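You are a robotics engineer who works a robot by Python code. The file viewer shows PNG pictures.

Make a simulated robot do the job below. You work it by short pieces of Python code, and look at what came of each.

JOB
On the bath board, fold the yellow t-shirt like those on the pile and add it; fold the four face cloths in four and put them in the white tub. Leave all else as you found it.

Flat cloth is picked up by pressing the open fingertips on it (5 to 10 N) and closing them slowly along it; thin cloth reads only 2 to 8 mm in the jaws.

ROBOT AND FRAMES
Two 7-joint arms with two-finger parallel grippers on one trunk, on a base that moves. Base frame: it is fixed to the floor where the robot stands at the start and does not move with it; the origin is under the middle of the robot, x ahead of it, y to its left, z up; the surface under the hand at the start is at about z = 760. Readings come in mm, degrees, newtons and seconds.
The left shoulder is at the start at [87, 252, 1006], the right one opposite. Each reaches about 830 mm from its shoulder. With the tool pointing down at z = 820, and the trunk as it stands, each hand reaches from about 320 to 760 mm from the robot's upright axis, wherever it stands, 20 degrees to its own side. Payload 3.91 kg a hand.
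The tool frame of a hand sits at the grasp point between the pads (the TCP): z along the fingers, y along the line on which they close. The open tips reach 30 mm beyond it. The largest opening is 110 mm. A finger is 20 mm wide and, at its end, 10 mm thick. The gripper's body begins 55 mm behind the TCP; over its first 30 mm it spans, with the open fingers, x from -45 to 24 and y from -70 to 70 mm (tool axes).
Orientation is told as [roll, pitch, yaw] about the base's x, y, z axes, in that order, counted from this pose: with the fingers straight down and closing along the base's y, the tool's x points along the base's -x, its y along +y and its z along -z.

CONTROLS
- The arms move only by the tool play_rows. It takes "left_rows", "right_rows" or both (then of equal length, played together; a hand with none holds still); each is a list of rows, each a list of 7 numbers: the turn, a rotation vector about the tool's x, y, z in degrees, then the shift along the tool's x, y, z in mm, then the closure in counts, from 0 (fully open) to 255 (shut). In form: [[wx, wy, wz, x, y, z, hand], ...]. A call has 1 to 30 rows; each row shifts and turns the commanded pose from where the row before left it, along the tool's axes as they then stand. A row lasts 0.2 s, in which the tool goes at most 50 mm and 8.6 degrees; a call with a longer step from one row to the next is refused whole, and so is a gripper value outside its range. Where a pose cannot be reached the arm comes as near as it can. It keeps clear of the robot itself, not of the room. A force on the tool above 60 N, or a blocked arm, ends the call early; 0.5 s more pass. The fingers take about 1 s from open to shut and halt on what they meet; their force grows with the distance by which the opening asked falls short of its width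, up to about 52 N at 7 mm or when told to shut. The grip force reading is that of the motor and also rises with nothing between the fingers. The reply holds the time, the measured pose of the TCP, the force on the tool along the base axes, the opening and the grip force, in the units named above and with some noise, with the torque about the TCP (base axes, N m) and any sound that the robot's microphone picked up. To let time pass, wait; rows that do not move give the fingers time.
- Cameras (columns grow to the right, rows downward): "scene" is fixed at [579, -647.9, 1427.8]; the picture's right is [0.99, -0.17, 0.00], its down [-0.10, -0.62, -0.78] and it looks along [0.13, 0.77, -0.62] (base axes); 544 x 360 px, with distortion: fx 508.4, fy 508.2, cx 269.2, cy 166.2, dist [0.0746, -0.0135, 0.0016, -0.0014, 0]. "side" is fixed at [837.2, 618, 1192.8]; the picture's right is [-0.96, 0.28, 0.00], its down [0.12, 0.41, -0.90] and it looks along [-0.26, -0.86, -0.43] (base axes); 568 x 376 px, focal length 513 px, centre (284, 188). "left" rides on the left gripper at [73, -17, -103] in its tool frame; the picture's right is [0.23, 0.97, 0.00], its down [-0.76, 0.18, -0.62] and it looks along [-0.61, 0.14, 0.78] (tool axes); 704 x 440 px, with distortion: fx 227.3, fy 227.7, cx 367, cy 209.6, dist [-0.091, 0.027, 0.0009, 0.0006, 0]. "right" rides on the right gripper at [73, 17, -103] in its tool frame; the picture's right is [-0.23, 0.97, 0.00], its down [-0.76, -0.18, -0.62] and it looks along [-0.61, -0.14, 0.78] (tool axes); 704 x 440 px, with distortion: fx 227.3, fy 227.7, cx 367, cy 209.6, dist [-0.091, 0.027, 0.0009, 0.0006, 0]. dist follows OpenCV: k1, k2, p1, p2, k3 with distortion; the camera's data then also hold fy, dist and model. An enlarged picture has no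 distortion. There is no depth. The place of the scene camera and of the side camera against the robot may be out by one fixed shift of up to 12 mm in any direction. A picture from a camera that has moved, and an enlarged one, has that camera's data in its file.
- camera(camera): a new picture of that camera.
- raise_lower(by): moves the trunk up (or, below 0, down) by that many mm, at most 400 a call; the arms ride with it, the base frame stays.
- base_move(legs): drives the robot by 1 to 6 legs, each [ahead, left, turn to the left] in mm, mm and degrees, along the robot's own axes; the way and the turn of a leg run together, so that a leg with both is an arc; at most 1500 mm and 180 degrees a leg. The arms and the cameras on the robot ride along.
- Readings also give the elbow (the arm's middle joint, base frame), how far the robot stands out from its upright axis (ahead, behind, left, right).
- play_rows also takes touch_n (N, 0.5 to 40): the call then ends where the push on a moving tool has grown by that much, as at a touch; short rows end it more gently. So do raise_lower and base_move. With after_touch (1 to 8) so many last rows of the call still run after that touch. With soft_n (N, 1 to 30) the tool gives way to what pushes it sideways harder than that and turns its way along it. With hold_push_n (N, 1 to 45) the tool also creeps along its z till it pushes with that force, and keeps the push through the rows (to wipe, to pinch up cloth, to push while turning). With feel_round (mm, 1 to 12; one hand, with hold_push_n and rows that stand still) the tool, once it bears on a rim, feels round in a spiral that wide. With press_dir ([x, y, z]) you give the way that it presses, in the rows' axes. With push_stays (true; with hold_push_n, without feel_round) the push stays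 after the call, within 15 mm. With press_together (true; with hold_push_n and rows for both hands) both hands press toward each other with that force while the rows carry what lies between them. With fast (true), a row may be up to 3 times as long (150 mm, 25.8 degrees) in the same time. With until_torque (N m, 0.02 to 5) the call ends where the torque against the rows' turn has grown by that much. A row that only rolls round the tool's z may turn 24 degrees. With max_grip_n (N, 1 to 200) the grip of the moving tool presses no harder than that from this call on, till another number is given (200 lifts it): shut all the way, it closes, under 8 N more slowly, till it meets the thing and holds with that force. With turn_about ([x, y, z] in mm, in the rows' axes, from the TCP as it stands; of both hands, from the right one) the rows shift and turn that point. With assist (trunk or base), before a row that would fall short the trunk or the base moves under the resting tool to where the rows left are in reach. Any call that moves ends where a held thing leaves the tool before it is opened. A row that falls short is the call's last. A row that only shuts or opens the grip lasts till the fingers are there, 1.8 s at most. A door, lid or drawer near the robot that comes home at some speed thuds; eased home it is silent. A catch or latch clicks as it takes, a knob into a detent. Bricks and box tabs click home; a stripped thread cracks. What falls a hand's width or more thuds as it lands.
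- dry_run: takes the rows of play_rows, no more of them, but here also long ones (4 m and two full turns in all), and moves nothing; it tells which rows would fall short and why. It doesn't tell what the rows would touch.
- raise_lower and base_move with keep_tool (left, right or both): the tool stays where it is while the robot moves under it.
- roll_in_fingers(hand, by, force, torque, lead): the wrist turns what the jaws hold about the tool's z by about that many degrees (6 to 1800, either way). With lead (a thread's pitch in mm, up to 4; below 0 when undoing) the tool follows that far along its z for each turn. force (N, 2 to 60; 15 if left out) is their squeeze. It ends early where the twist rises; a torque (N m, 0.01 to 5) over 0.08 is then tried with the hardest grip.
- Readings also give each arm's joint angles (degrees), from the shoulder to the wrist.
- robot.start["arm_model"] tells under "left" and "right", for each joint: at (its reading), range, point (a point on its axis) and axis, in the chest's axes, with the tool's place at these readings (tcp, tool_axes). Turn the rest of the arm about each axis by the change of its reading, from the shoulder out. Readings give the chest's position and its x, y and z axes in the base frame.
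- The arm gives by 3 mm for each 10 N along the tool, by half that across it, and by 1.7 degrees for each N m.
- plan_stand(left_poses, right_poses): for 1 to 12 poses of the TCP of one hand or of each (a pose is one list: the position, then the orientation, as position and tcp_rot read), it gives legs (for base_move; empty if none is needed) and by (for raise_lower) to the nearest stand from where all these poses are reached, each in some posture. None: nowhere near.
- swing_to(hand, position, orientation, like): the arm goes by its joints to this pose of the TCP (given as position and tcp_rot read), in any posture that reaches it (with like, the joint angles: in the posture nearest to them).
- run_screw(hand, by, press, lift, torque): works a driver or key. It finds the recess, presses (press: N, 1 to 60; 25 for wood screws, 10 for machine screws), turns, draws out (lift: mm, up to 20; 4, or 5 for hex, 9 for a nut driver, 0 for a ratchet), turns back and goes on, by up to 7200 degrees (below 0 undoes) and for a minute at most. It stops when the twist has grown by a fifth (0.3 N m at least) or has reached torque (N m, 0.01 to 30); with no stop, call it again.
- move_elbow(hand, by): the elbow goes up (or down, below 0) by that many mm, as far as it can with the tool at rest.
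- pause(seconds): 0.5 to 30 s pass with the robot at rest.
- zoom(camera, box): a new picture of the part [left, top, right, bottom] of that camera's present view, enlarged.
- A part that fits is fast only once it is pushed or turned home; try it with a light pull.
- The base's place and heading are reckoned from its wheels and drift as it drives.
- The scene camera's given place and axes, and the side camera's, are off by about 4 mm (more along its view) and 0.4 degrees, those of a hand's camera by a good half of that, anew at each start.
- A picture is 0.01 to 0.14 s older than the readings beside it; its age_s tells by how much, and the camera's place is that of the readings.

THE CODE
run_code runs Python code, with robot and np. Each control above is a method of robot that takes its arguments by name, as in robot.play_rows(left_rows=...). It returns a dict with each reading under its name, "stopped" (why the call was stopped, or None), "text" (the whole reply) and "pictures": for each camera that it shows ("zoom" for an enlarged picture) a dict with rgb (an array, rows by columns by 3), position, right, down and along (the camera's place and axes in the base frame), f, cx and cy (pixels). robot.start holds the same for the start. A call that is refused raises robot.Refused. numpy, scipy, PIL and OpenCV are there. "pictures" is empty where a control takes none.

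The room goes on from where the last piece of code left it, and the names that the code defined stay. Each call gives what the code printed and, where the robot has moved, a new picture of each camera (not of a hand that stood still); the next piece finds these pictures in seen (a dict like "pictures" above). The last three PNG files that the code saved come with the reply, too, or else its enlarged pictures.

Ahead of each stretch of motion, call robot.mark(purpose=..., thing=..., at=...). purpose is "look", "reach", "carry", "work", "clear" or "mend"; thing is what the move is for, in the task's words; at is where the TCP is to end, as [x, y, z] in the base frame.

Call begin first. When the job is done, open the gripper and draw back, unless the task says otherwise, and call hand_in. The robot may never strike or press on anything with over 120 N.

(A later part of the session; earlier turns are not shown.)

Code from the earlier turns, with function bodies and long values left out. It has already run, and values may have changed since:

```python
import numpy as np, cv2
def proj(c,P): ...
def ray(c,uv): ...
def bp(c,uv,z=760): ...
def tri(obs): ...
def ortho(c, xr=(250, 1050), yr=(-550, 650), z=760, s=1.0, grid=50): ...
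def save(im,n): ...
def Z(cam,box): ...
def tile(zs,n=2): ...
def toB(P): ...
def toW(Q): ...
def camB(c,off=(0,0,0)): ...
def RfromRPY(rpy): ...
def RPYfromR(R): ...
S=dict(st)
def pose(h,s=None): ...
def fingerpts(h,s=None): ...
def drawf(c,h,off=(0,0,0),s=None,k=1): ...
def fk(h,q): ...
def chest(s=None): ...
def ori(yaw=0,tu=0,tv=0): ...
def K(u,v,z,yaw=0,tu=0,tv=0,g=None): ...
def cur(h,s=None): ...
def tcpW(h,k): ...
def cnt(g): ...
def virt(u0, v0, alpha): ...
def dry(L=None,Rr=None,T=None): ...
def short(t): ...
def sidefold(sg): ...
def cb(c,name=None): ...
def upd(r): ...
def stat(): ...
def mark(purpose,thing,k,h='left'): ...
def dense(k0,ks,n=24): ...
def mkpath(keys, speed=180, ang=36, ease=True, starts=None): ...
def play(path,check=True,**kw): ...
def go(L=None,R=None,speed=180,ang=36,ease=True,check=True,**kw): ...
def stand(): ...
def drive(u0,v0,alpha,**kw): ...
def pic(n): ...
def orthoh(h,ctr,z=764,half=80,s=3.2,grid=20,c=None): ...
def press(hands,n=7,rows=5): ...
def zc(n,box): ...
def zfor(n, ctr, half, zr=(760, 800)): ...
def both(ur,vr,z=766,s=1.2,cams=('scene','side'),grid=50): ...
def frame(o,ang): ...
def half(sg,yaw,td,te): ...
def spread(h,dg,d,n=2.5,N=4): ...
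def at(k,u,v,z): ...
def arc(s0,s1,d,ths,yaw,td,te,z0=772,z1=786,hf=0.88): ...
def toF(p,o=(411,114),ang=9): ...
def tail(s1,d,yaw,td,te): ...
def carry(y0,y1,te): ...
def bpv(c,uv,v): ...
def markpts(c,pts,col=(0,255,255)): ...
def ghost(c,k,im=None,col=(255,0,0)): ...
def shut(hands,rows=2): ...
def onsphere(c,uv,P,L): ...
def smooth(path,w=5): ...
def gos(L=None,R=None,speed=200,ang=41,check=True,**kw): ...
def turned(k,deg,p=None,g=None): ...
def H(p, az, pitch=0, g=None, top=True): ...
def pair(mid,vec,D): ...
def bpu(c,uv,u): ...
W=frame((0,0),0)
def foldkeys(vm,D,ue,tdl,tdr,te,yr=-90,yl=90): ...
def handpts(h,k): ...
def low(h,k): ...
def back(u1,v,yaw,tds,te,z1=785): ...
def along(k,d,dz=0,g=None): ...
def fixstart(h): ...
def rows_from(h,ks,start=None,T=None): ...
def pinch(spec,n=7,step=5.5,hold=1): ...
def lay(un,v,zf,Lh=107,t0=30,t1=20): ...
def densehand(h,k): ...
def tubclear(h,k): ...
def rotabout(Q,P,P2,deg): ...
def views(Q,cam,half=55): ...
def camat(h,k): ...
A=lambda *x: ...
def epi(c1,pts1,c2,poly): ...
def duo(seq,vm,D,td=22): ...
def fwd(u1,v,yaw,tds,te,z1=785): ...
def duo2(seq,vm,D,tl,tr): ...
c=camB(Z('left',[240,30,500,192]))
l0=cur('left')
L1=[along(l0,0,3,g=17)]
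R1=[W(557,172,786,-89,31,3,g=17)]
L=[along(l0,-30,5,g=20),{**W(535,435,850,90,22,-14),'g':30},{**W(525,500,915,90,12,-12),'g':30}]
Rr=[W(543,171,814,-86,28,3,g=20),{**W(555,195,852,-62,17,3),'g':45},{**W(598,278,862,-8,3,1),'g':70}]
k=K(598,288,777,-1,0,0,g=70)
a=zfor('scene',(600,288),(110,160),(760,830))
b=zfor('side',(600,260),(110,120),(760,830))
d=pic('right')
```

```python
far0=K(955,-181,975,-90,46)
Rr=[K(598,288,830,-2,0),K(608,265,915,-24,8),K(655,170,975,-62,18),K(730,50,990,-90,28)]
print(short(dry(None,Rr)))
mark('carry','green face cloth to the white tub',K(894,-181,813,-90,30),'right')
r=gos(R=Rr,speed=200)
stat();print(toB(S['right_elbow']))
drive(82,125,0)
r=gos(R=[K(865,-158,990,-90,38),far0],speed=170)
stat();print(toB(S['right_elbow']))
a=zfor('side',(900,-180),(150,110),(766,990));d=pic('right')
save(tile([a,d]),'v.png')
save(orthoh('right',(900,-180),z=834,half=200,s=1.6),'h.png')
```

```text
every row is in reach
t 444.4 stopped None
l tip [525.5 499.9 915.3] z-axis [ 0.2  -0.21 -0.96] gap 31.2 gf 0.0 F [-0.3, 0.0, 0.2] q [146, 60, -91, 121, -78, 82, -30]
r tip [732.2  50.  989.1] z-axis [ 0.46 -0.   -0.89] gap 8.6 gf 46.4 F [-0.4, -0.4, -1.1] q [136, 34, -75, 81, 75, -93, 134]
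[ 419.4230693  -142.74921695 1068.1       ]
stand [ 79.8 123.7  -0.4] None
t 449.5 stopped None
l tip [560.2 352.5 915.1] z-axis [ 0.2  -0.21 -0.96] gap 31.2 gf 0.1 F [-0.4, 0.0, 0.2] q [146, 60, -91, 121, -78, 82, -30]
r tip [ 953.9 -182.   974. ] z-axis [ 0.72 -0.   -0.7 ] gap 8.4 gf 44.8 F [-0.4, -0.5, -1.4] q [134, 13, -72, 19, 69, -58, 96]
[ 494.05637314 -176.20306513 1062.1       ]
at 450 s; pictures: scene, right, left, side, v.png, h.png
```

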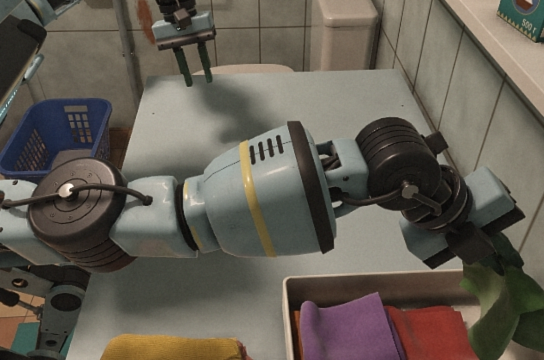

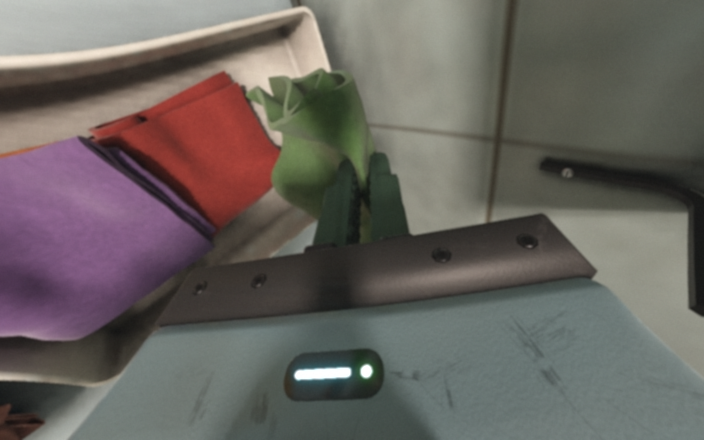

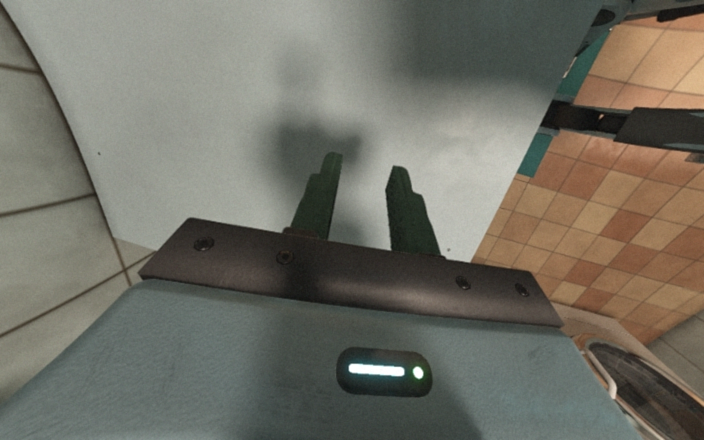

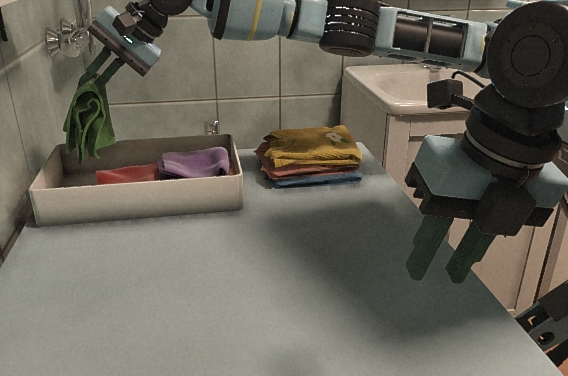

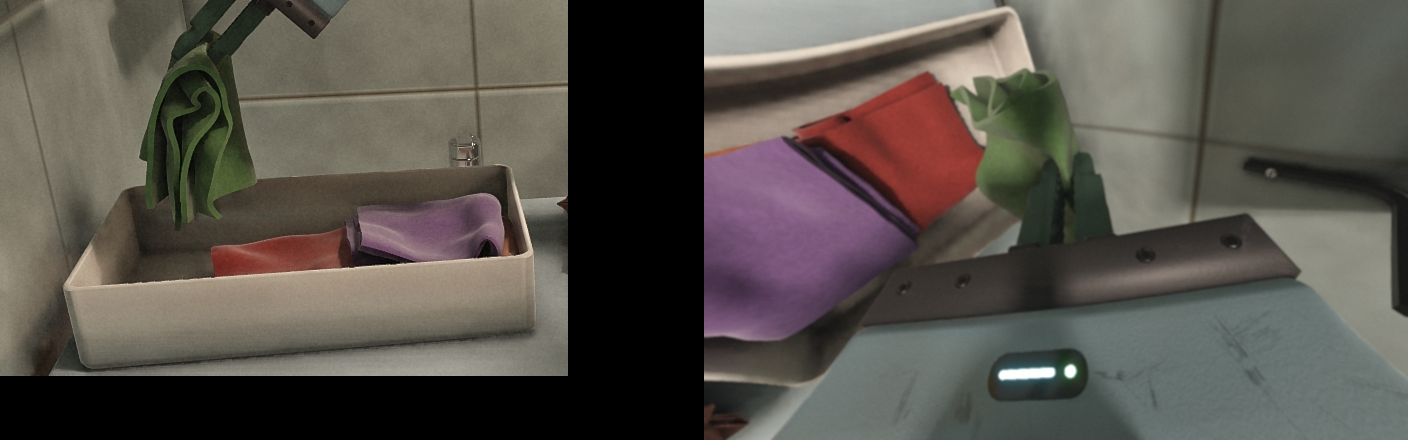

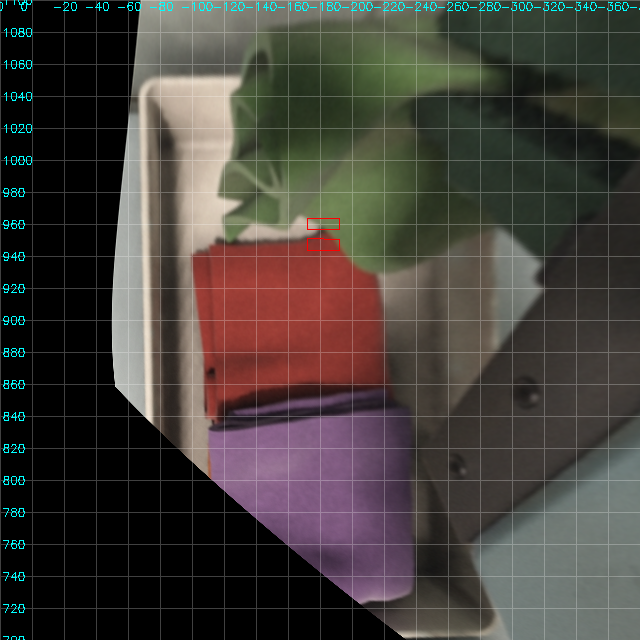

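```python
a=zc('side',[45,55,145,170]);b=camB(Z('right',[230,50,420,230]));c=zc('scene',[440,230,544,360])
save(tile([a,b,c]),'v.png')
```

```text
at 450 s; pictures: v.png
```

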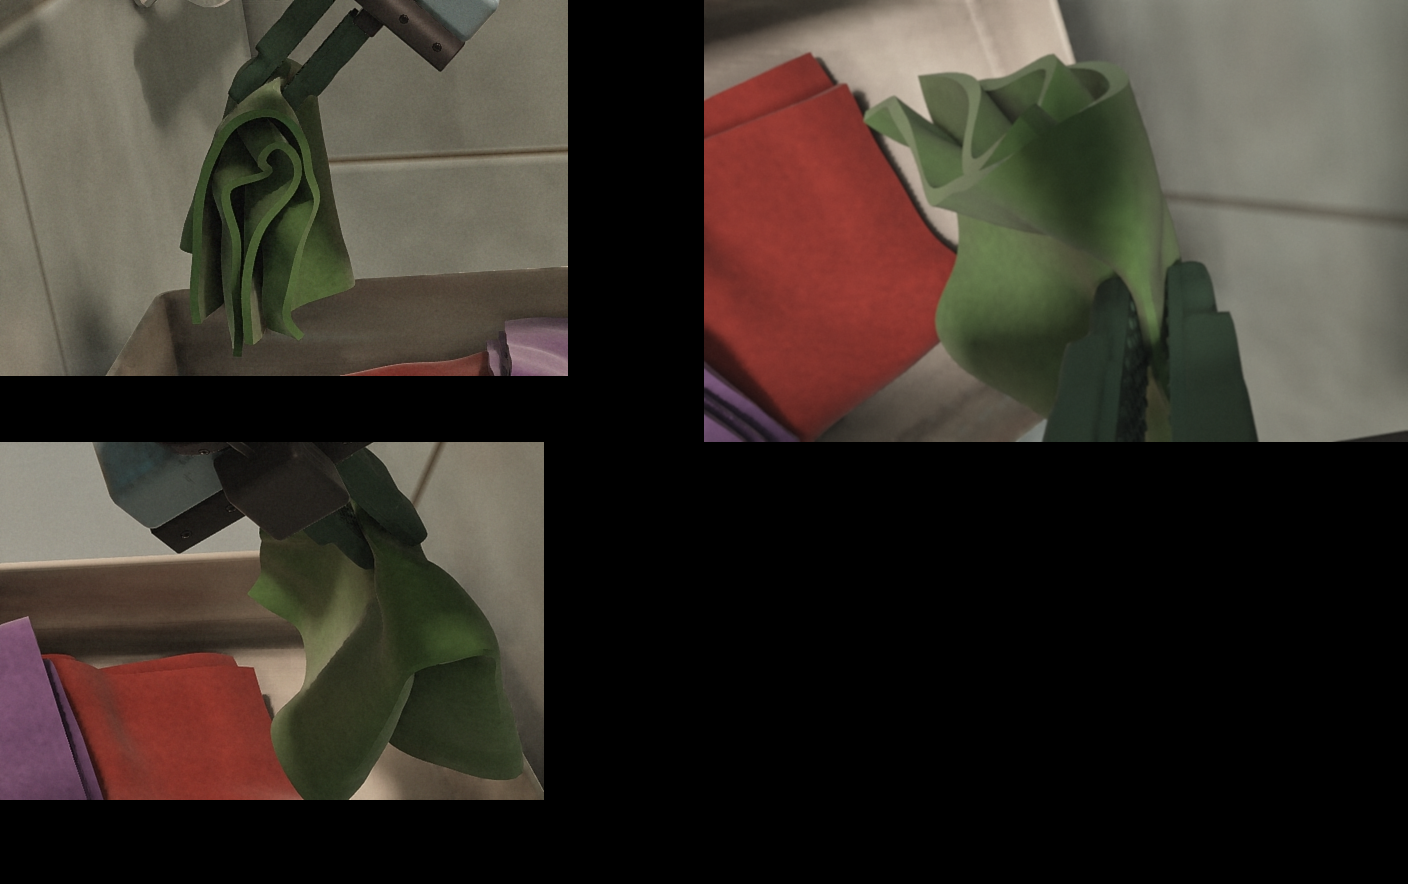

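```python
far=[K(984,-179,915,-90,56),K(989,-179,889,-90,59),K(971,-179,882,-90,54),K(941,-179,872,-90,46),K(914,-179,852,-90,38),K(898,-179,830,-90,32),K(892,-179,813,-90,30)]
print(short(dry(None,far)))
for k in far: print(tubclear('right',{**k,'g':9}),low('right',{**k,'g':9}))
r=go(R=far,speed=85)
stat();print(toB(S['right_elbow']))
a=zfor('side',(900,-180),(150,110),(766,900));b=zfor('scene',(900,-150),(150,60),(766,850));d=pic('right')
save(tile([a,b,d]),'v.png')
```

```text
every row is in reach
{'finger': 90, 'body': 87, 'cam': 143, 'wrist': 146} {'finger': 903, 'body': 903, 'cam': 979, 'wrist': 974}
{'finger': 68, 'body': 66, 'cam': 111, 'wrist': 113} {'finger': 877, 'body': 871, 'cam': 947, 'wrist': 939}
{'finger': 80, 'body': 68, 'cam': 113, 'wrist': 121} {'finger': 870, 'body': 874, 'cam': 949, 'wrist': 947}
{'finger': 92, 'body': 71, 'cam': 116, 'wrist': 134} {'finger': 862, 'body': 879, 'cam': 952, 'wrist': 961}
{'finger': 88, 'body': 68, 'cam': 108, 'wrist': 136} {'finger': 843, 'body': 875, 'cam': 944, 'wrist': 963}
{'finger': 88, 'body': 63, 'cam': 94, 'wrist': 129} {'finger': 822, 'body': 864, 'cam': 930, 'wrist': 956}
{'finger': 88, 'body': 58, 'cam': 79, 'wrist': 118} {'finger': 806, 'body': 851, 'cam': 915, 'wrist': 944}
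t 453.9 stopped None
l tip [560.1 352.7 915.2] z-axis [ 0.2  -0.21 -0.96] gap 31.2 gf 0.0 F [-0.6, -0.2, 0.1] q [146, 60, -91, 121, -78, 82, -30]
r tip [ 893.7 -179.6  814. ] z-axis [ 0.5   0.   -0.87] gap 8.0 gf 43.2 F [-0.4, -0.5, 0.1] q [120, 25, -77, 43, 70, -66, 108]
[ 481.25803976 -243.46414349  986.9       ]
at 454 s; pictures: scene, right, side, v.png
```

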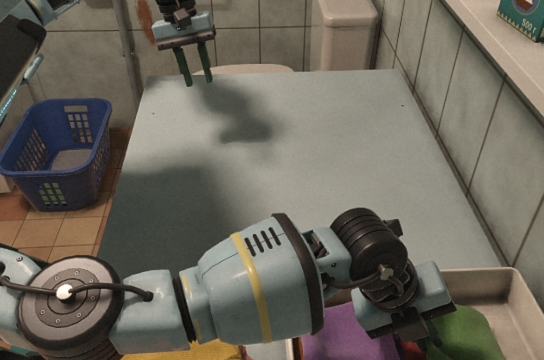

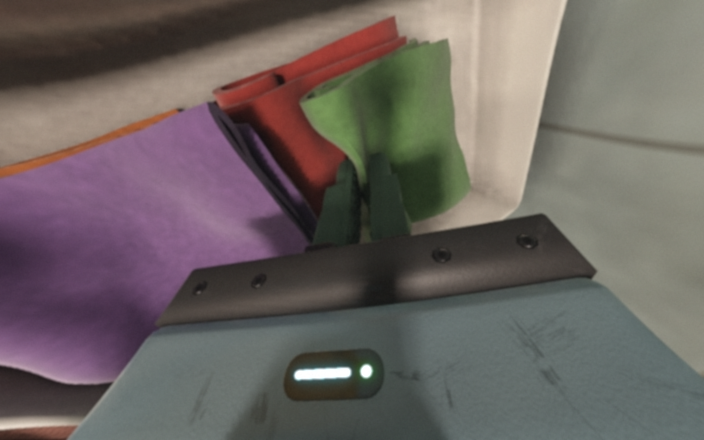

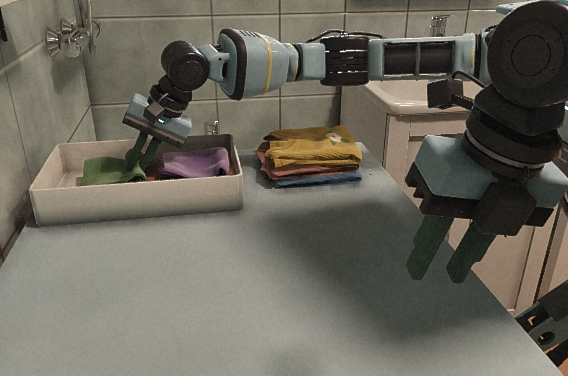

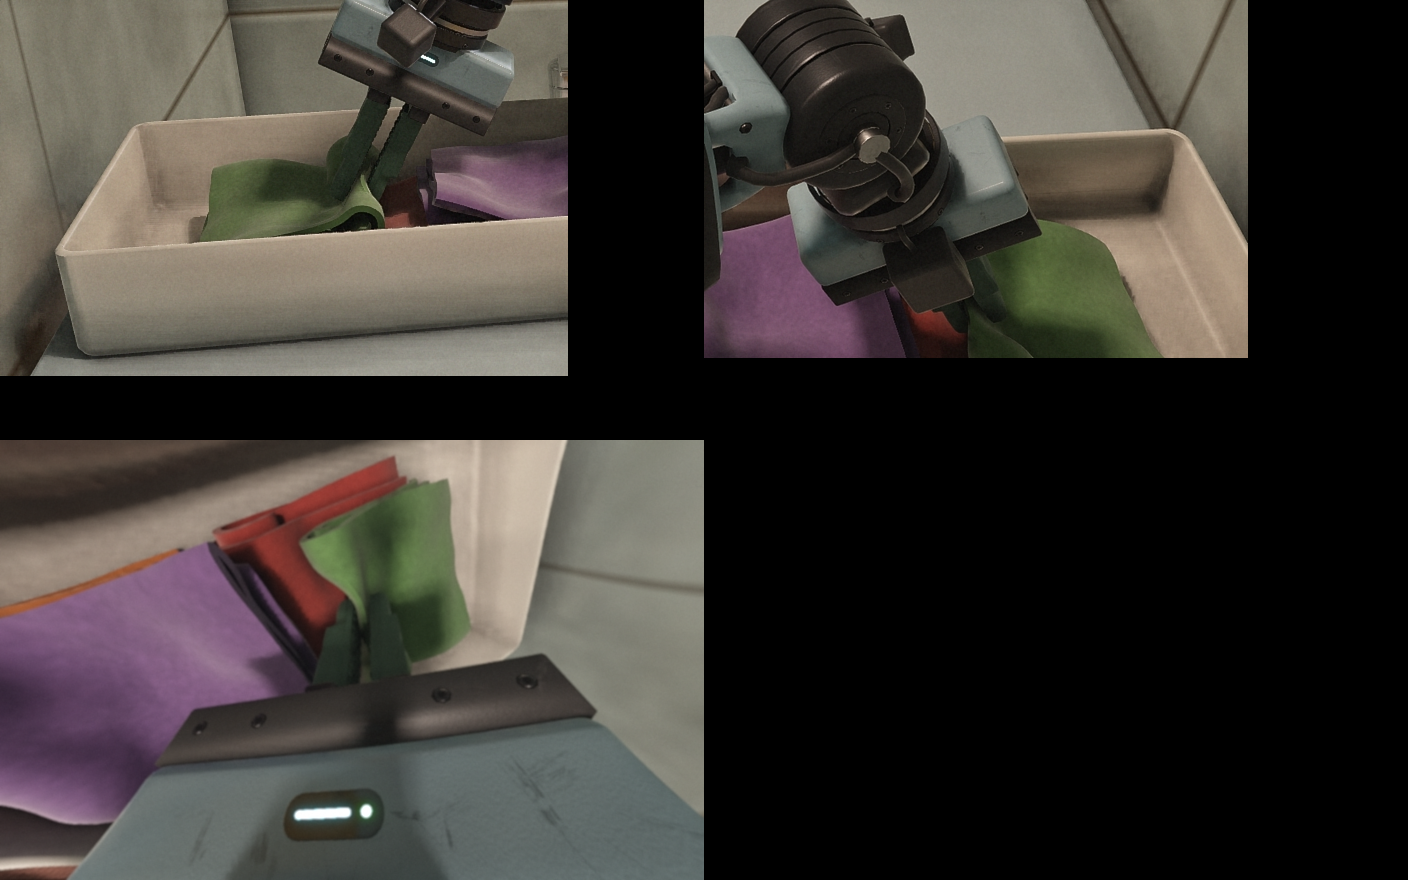

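```python
rel=[K(888,-179,815,-90,29,g=21),K(881,-179,820,-90,26,g=23),K(874,-179,829,-90,23,g=24),K(868,-179,853,-90,22,g=24)]
up=[K(850,-160,925,-90,27,g=30)]
print(short(dry(None,rel+up)))
mark('clear','green face cloth in the tub',up[-1],'right')
go(R=rel,speed=70,ease=True)
go(R=up,speed=160)
stat()
a=zfor('side',(870,-180),(170,110),(766,880));b=zfor('scene',(870,-150),(170,60),(766,850));d=pic('right')
save(tile([a,b,d]),'v.png')
save(orthoh('right',(870,-180),z=805,half=180,s=2),'h.png')
```

```text
every row is in reach
t 456.6 stopped None
l tip [560.2 352.8 915.1] z-axis [ 0.2  -0.21 -0.96] gap 31.2 gf 0.1 F [-0.4, 0.0, 0.3] q [146, 60, -91, 121, -78, 82, -30]
r tip [ 850.2 -160.7  925.1] z-axis [ 0.45 -0.   -0.89] gap 30.0 gf 0.0 F [-0.4, -0.5, -0.8] q [130, 29, -76, 56, 72, -82, 115]
at 457 s; pictures: scene, right, side, v.png, h.png
```

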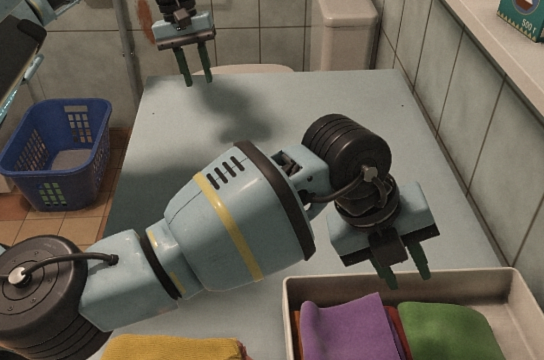

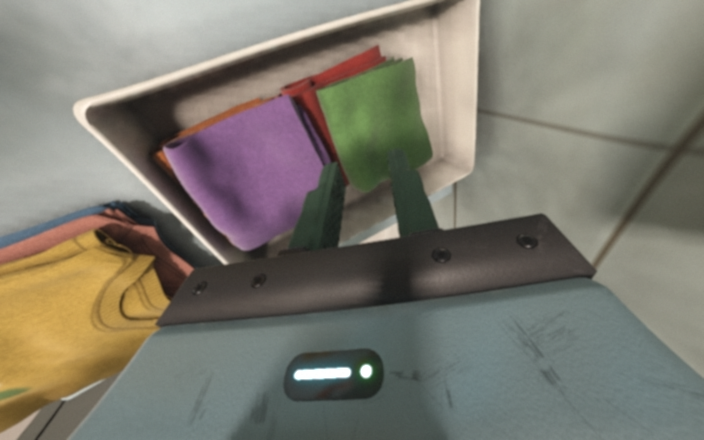

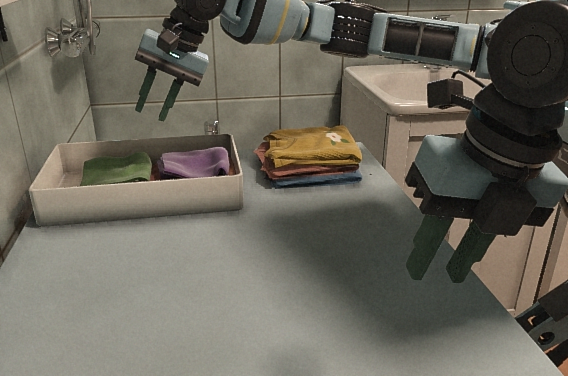

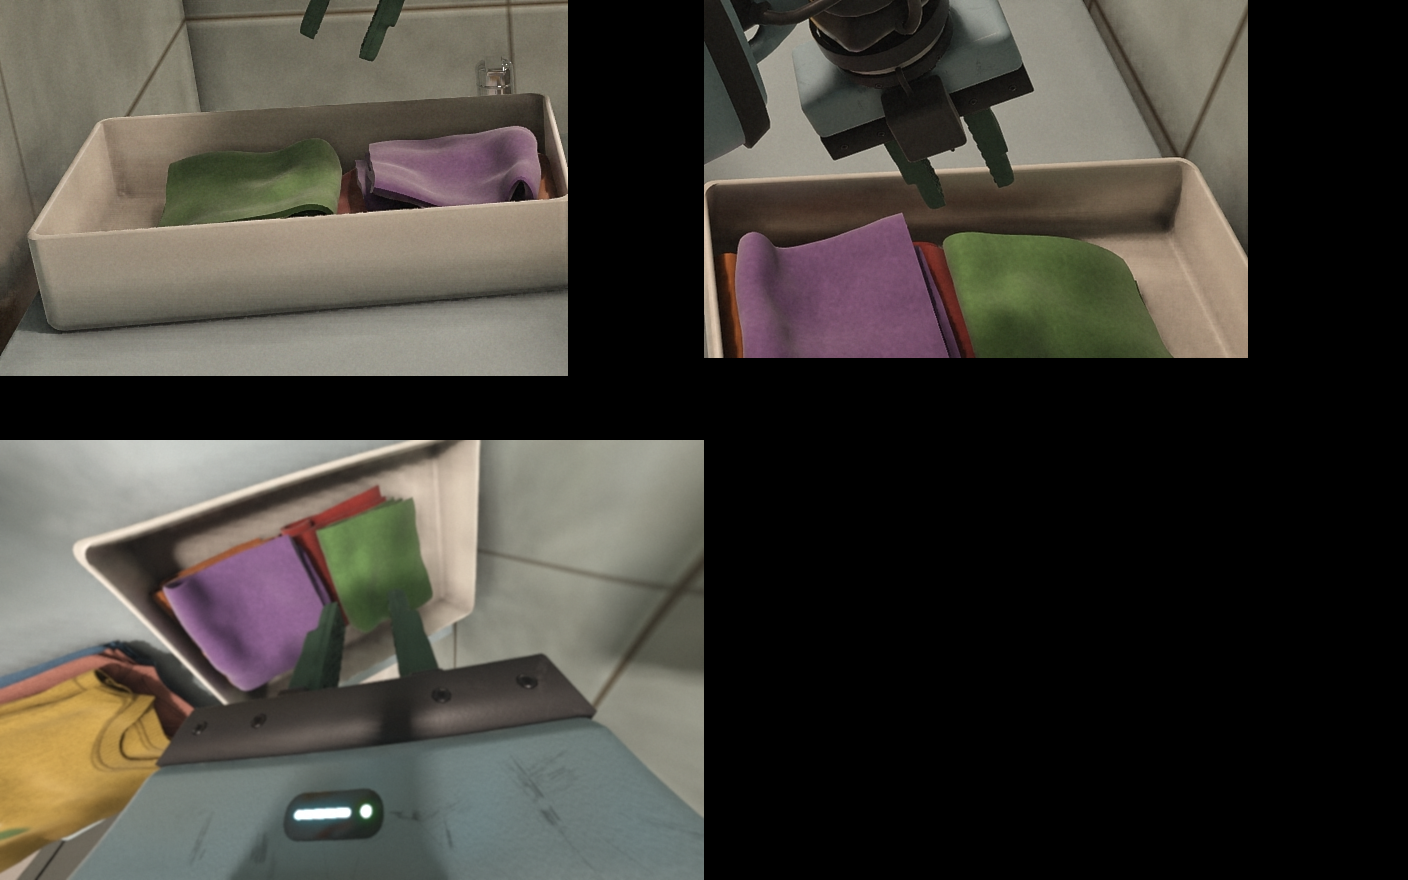

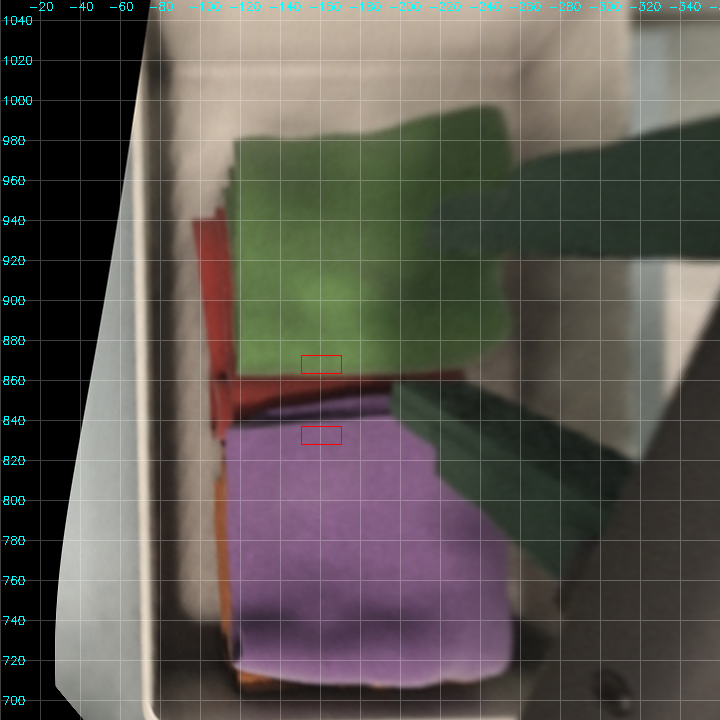

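```python
Rr=[K(740,-125,975,-90,20,g=70),K(600,-90,1000,-90,12,-8,g=105)]
l0=cur('left');L=[{**at(l0,555,360,945),'g':70},{**at(l0,545,375,985),'g':105}]
print(short(dry(L,Rr)))
mark('clear','hands clear of the folded things',Rr[-1],'right')
go(L=L,R=Rr,speed=200)
stat();print(toB(S['right_elbow']))
a=zfor('side',(545,-240),(120,100),(762,850));b=zfor('side',(870,-180),(180,110),(766,850));c=pic('right');d=zc('scene',[80,240,544,360])
save(tile([a,b,c,d]),'v.png')
save(ortho(c,(400,700),(-380,-100),z=830,s=2.2,grid=20),'h.png')
```

```text
every row is in reach
t 458.7 stopped None
l tip [544.4 374.8 985. ] z-axis [ 0.2  -0.21 -0.96] gap 105.0 gf 0.1 F [-0.3, -0.1, 0.0] q [152, 62, -86, 118, -70, 91, -32]
r tip [599.4 -91.5 999.6] z-axis [ 0.21 -0.14 -0.97] gap 105.4 gf 0.2 F [-0.1, -0.5, -0.3] q [149, 41, -85, 104, 99, -108, 153]
[ 416.28130305 -320.65820859 1121.        ]
at 459 s; pictures: scene, right, left, side, v.png, h.png
```

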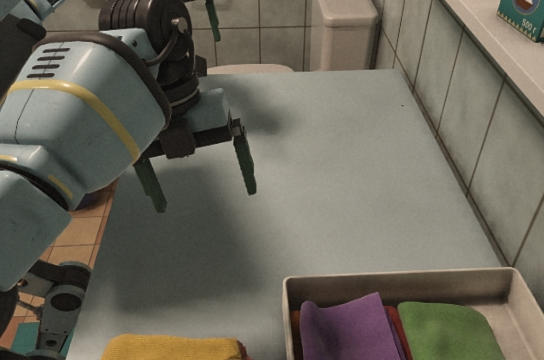

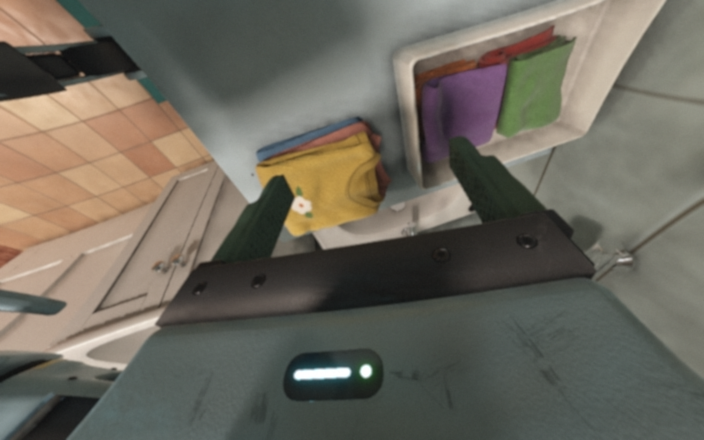

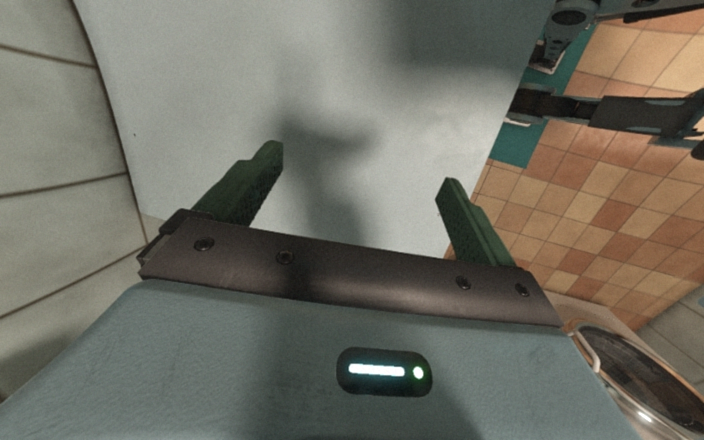

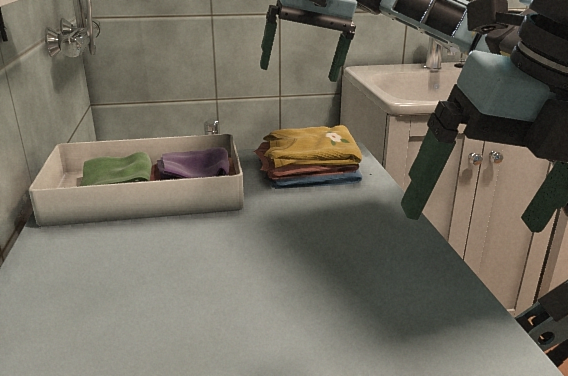

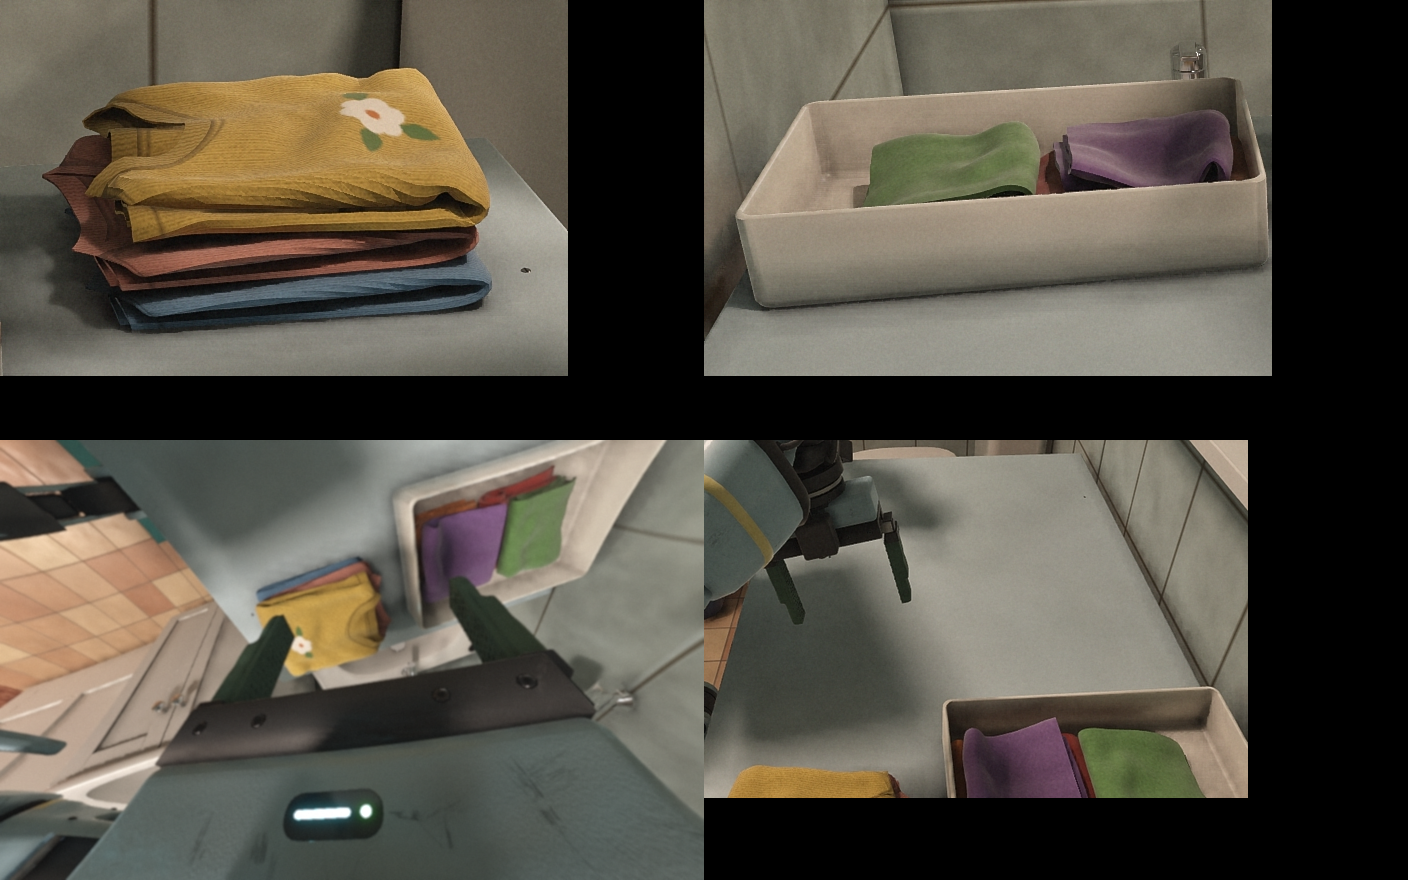

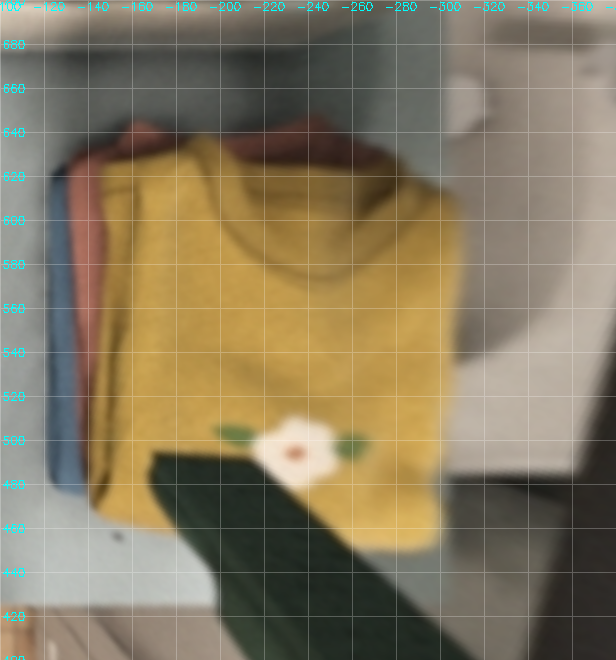

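Request:
hand_in()

```text
Handed in.
```

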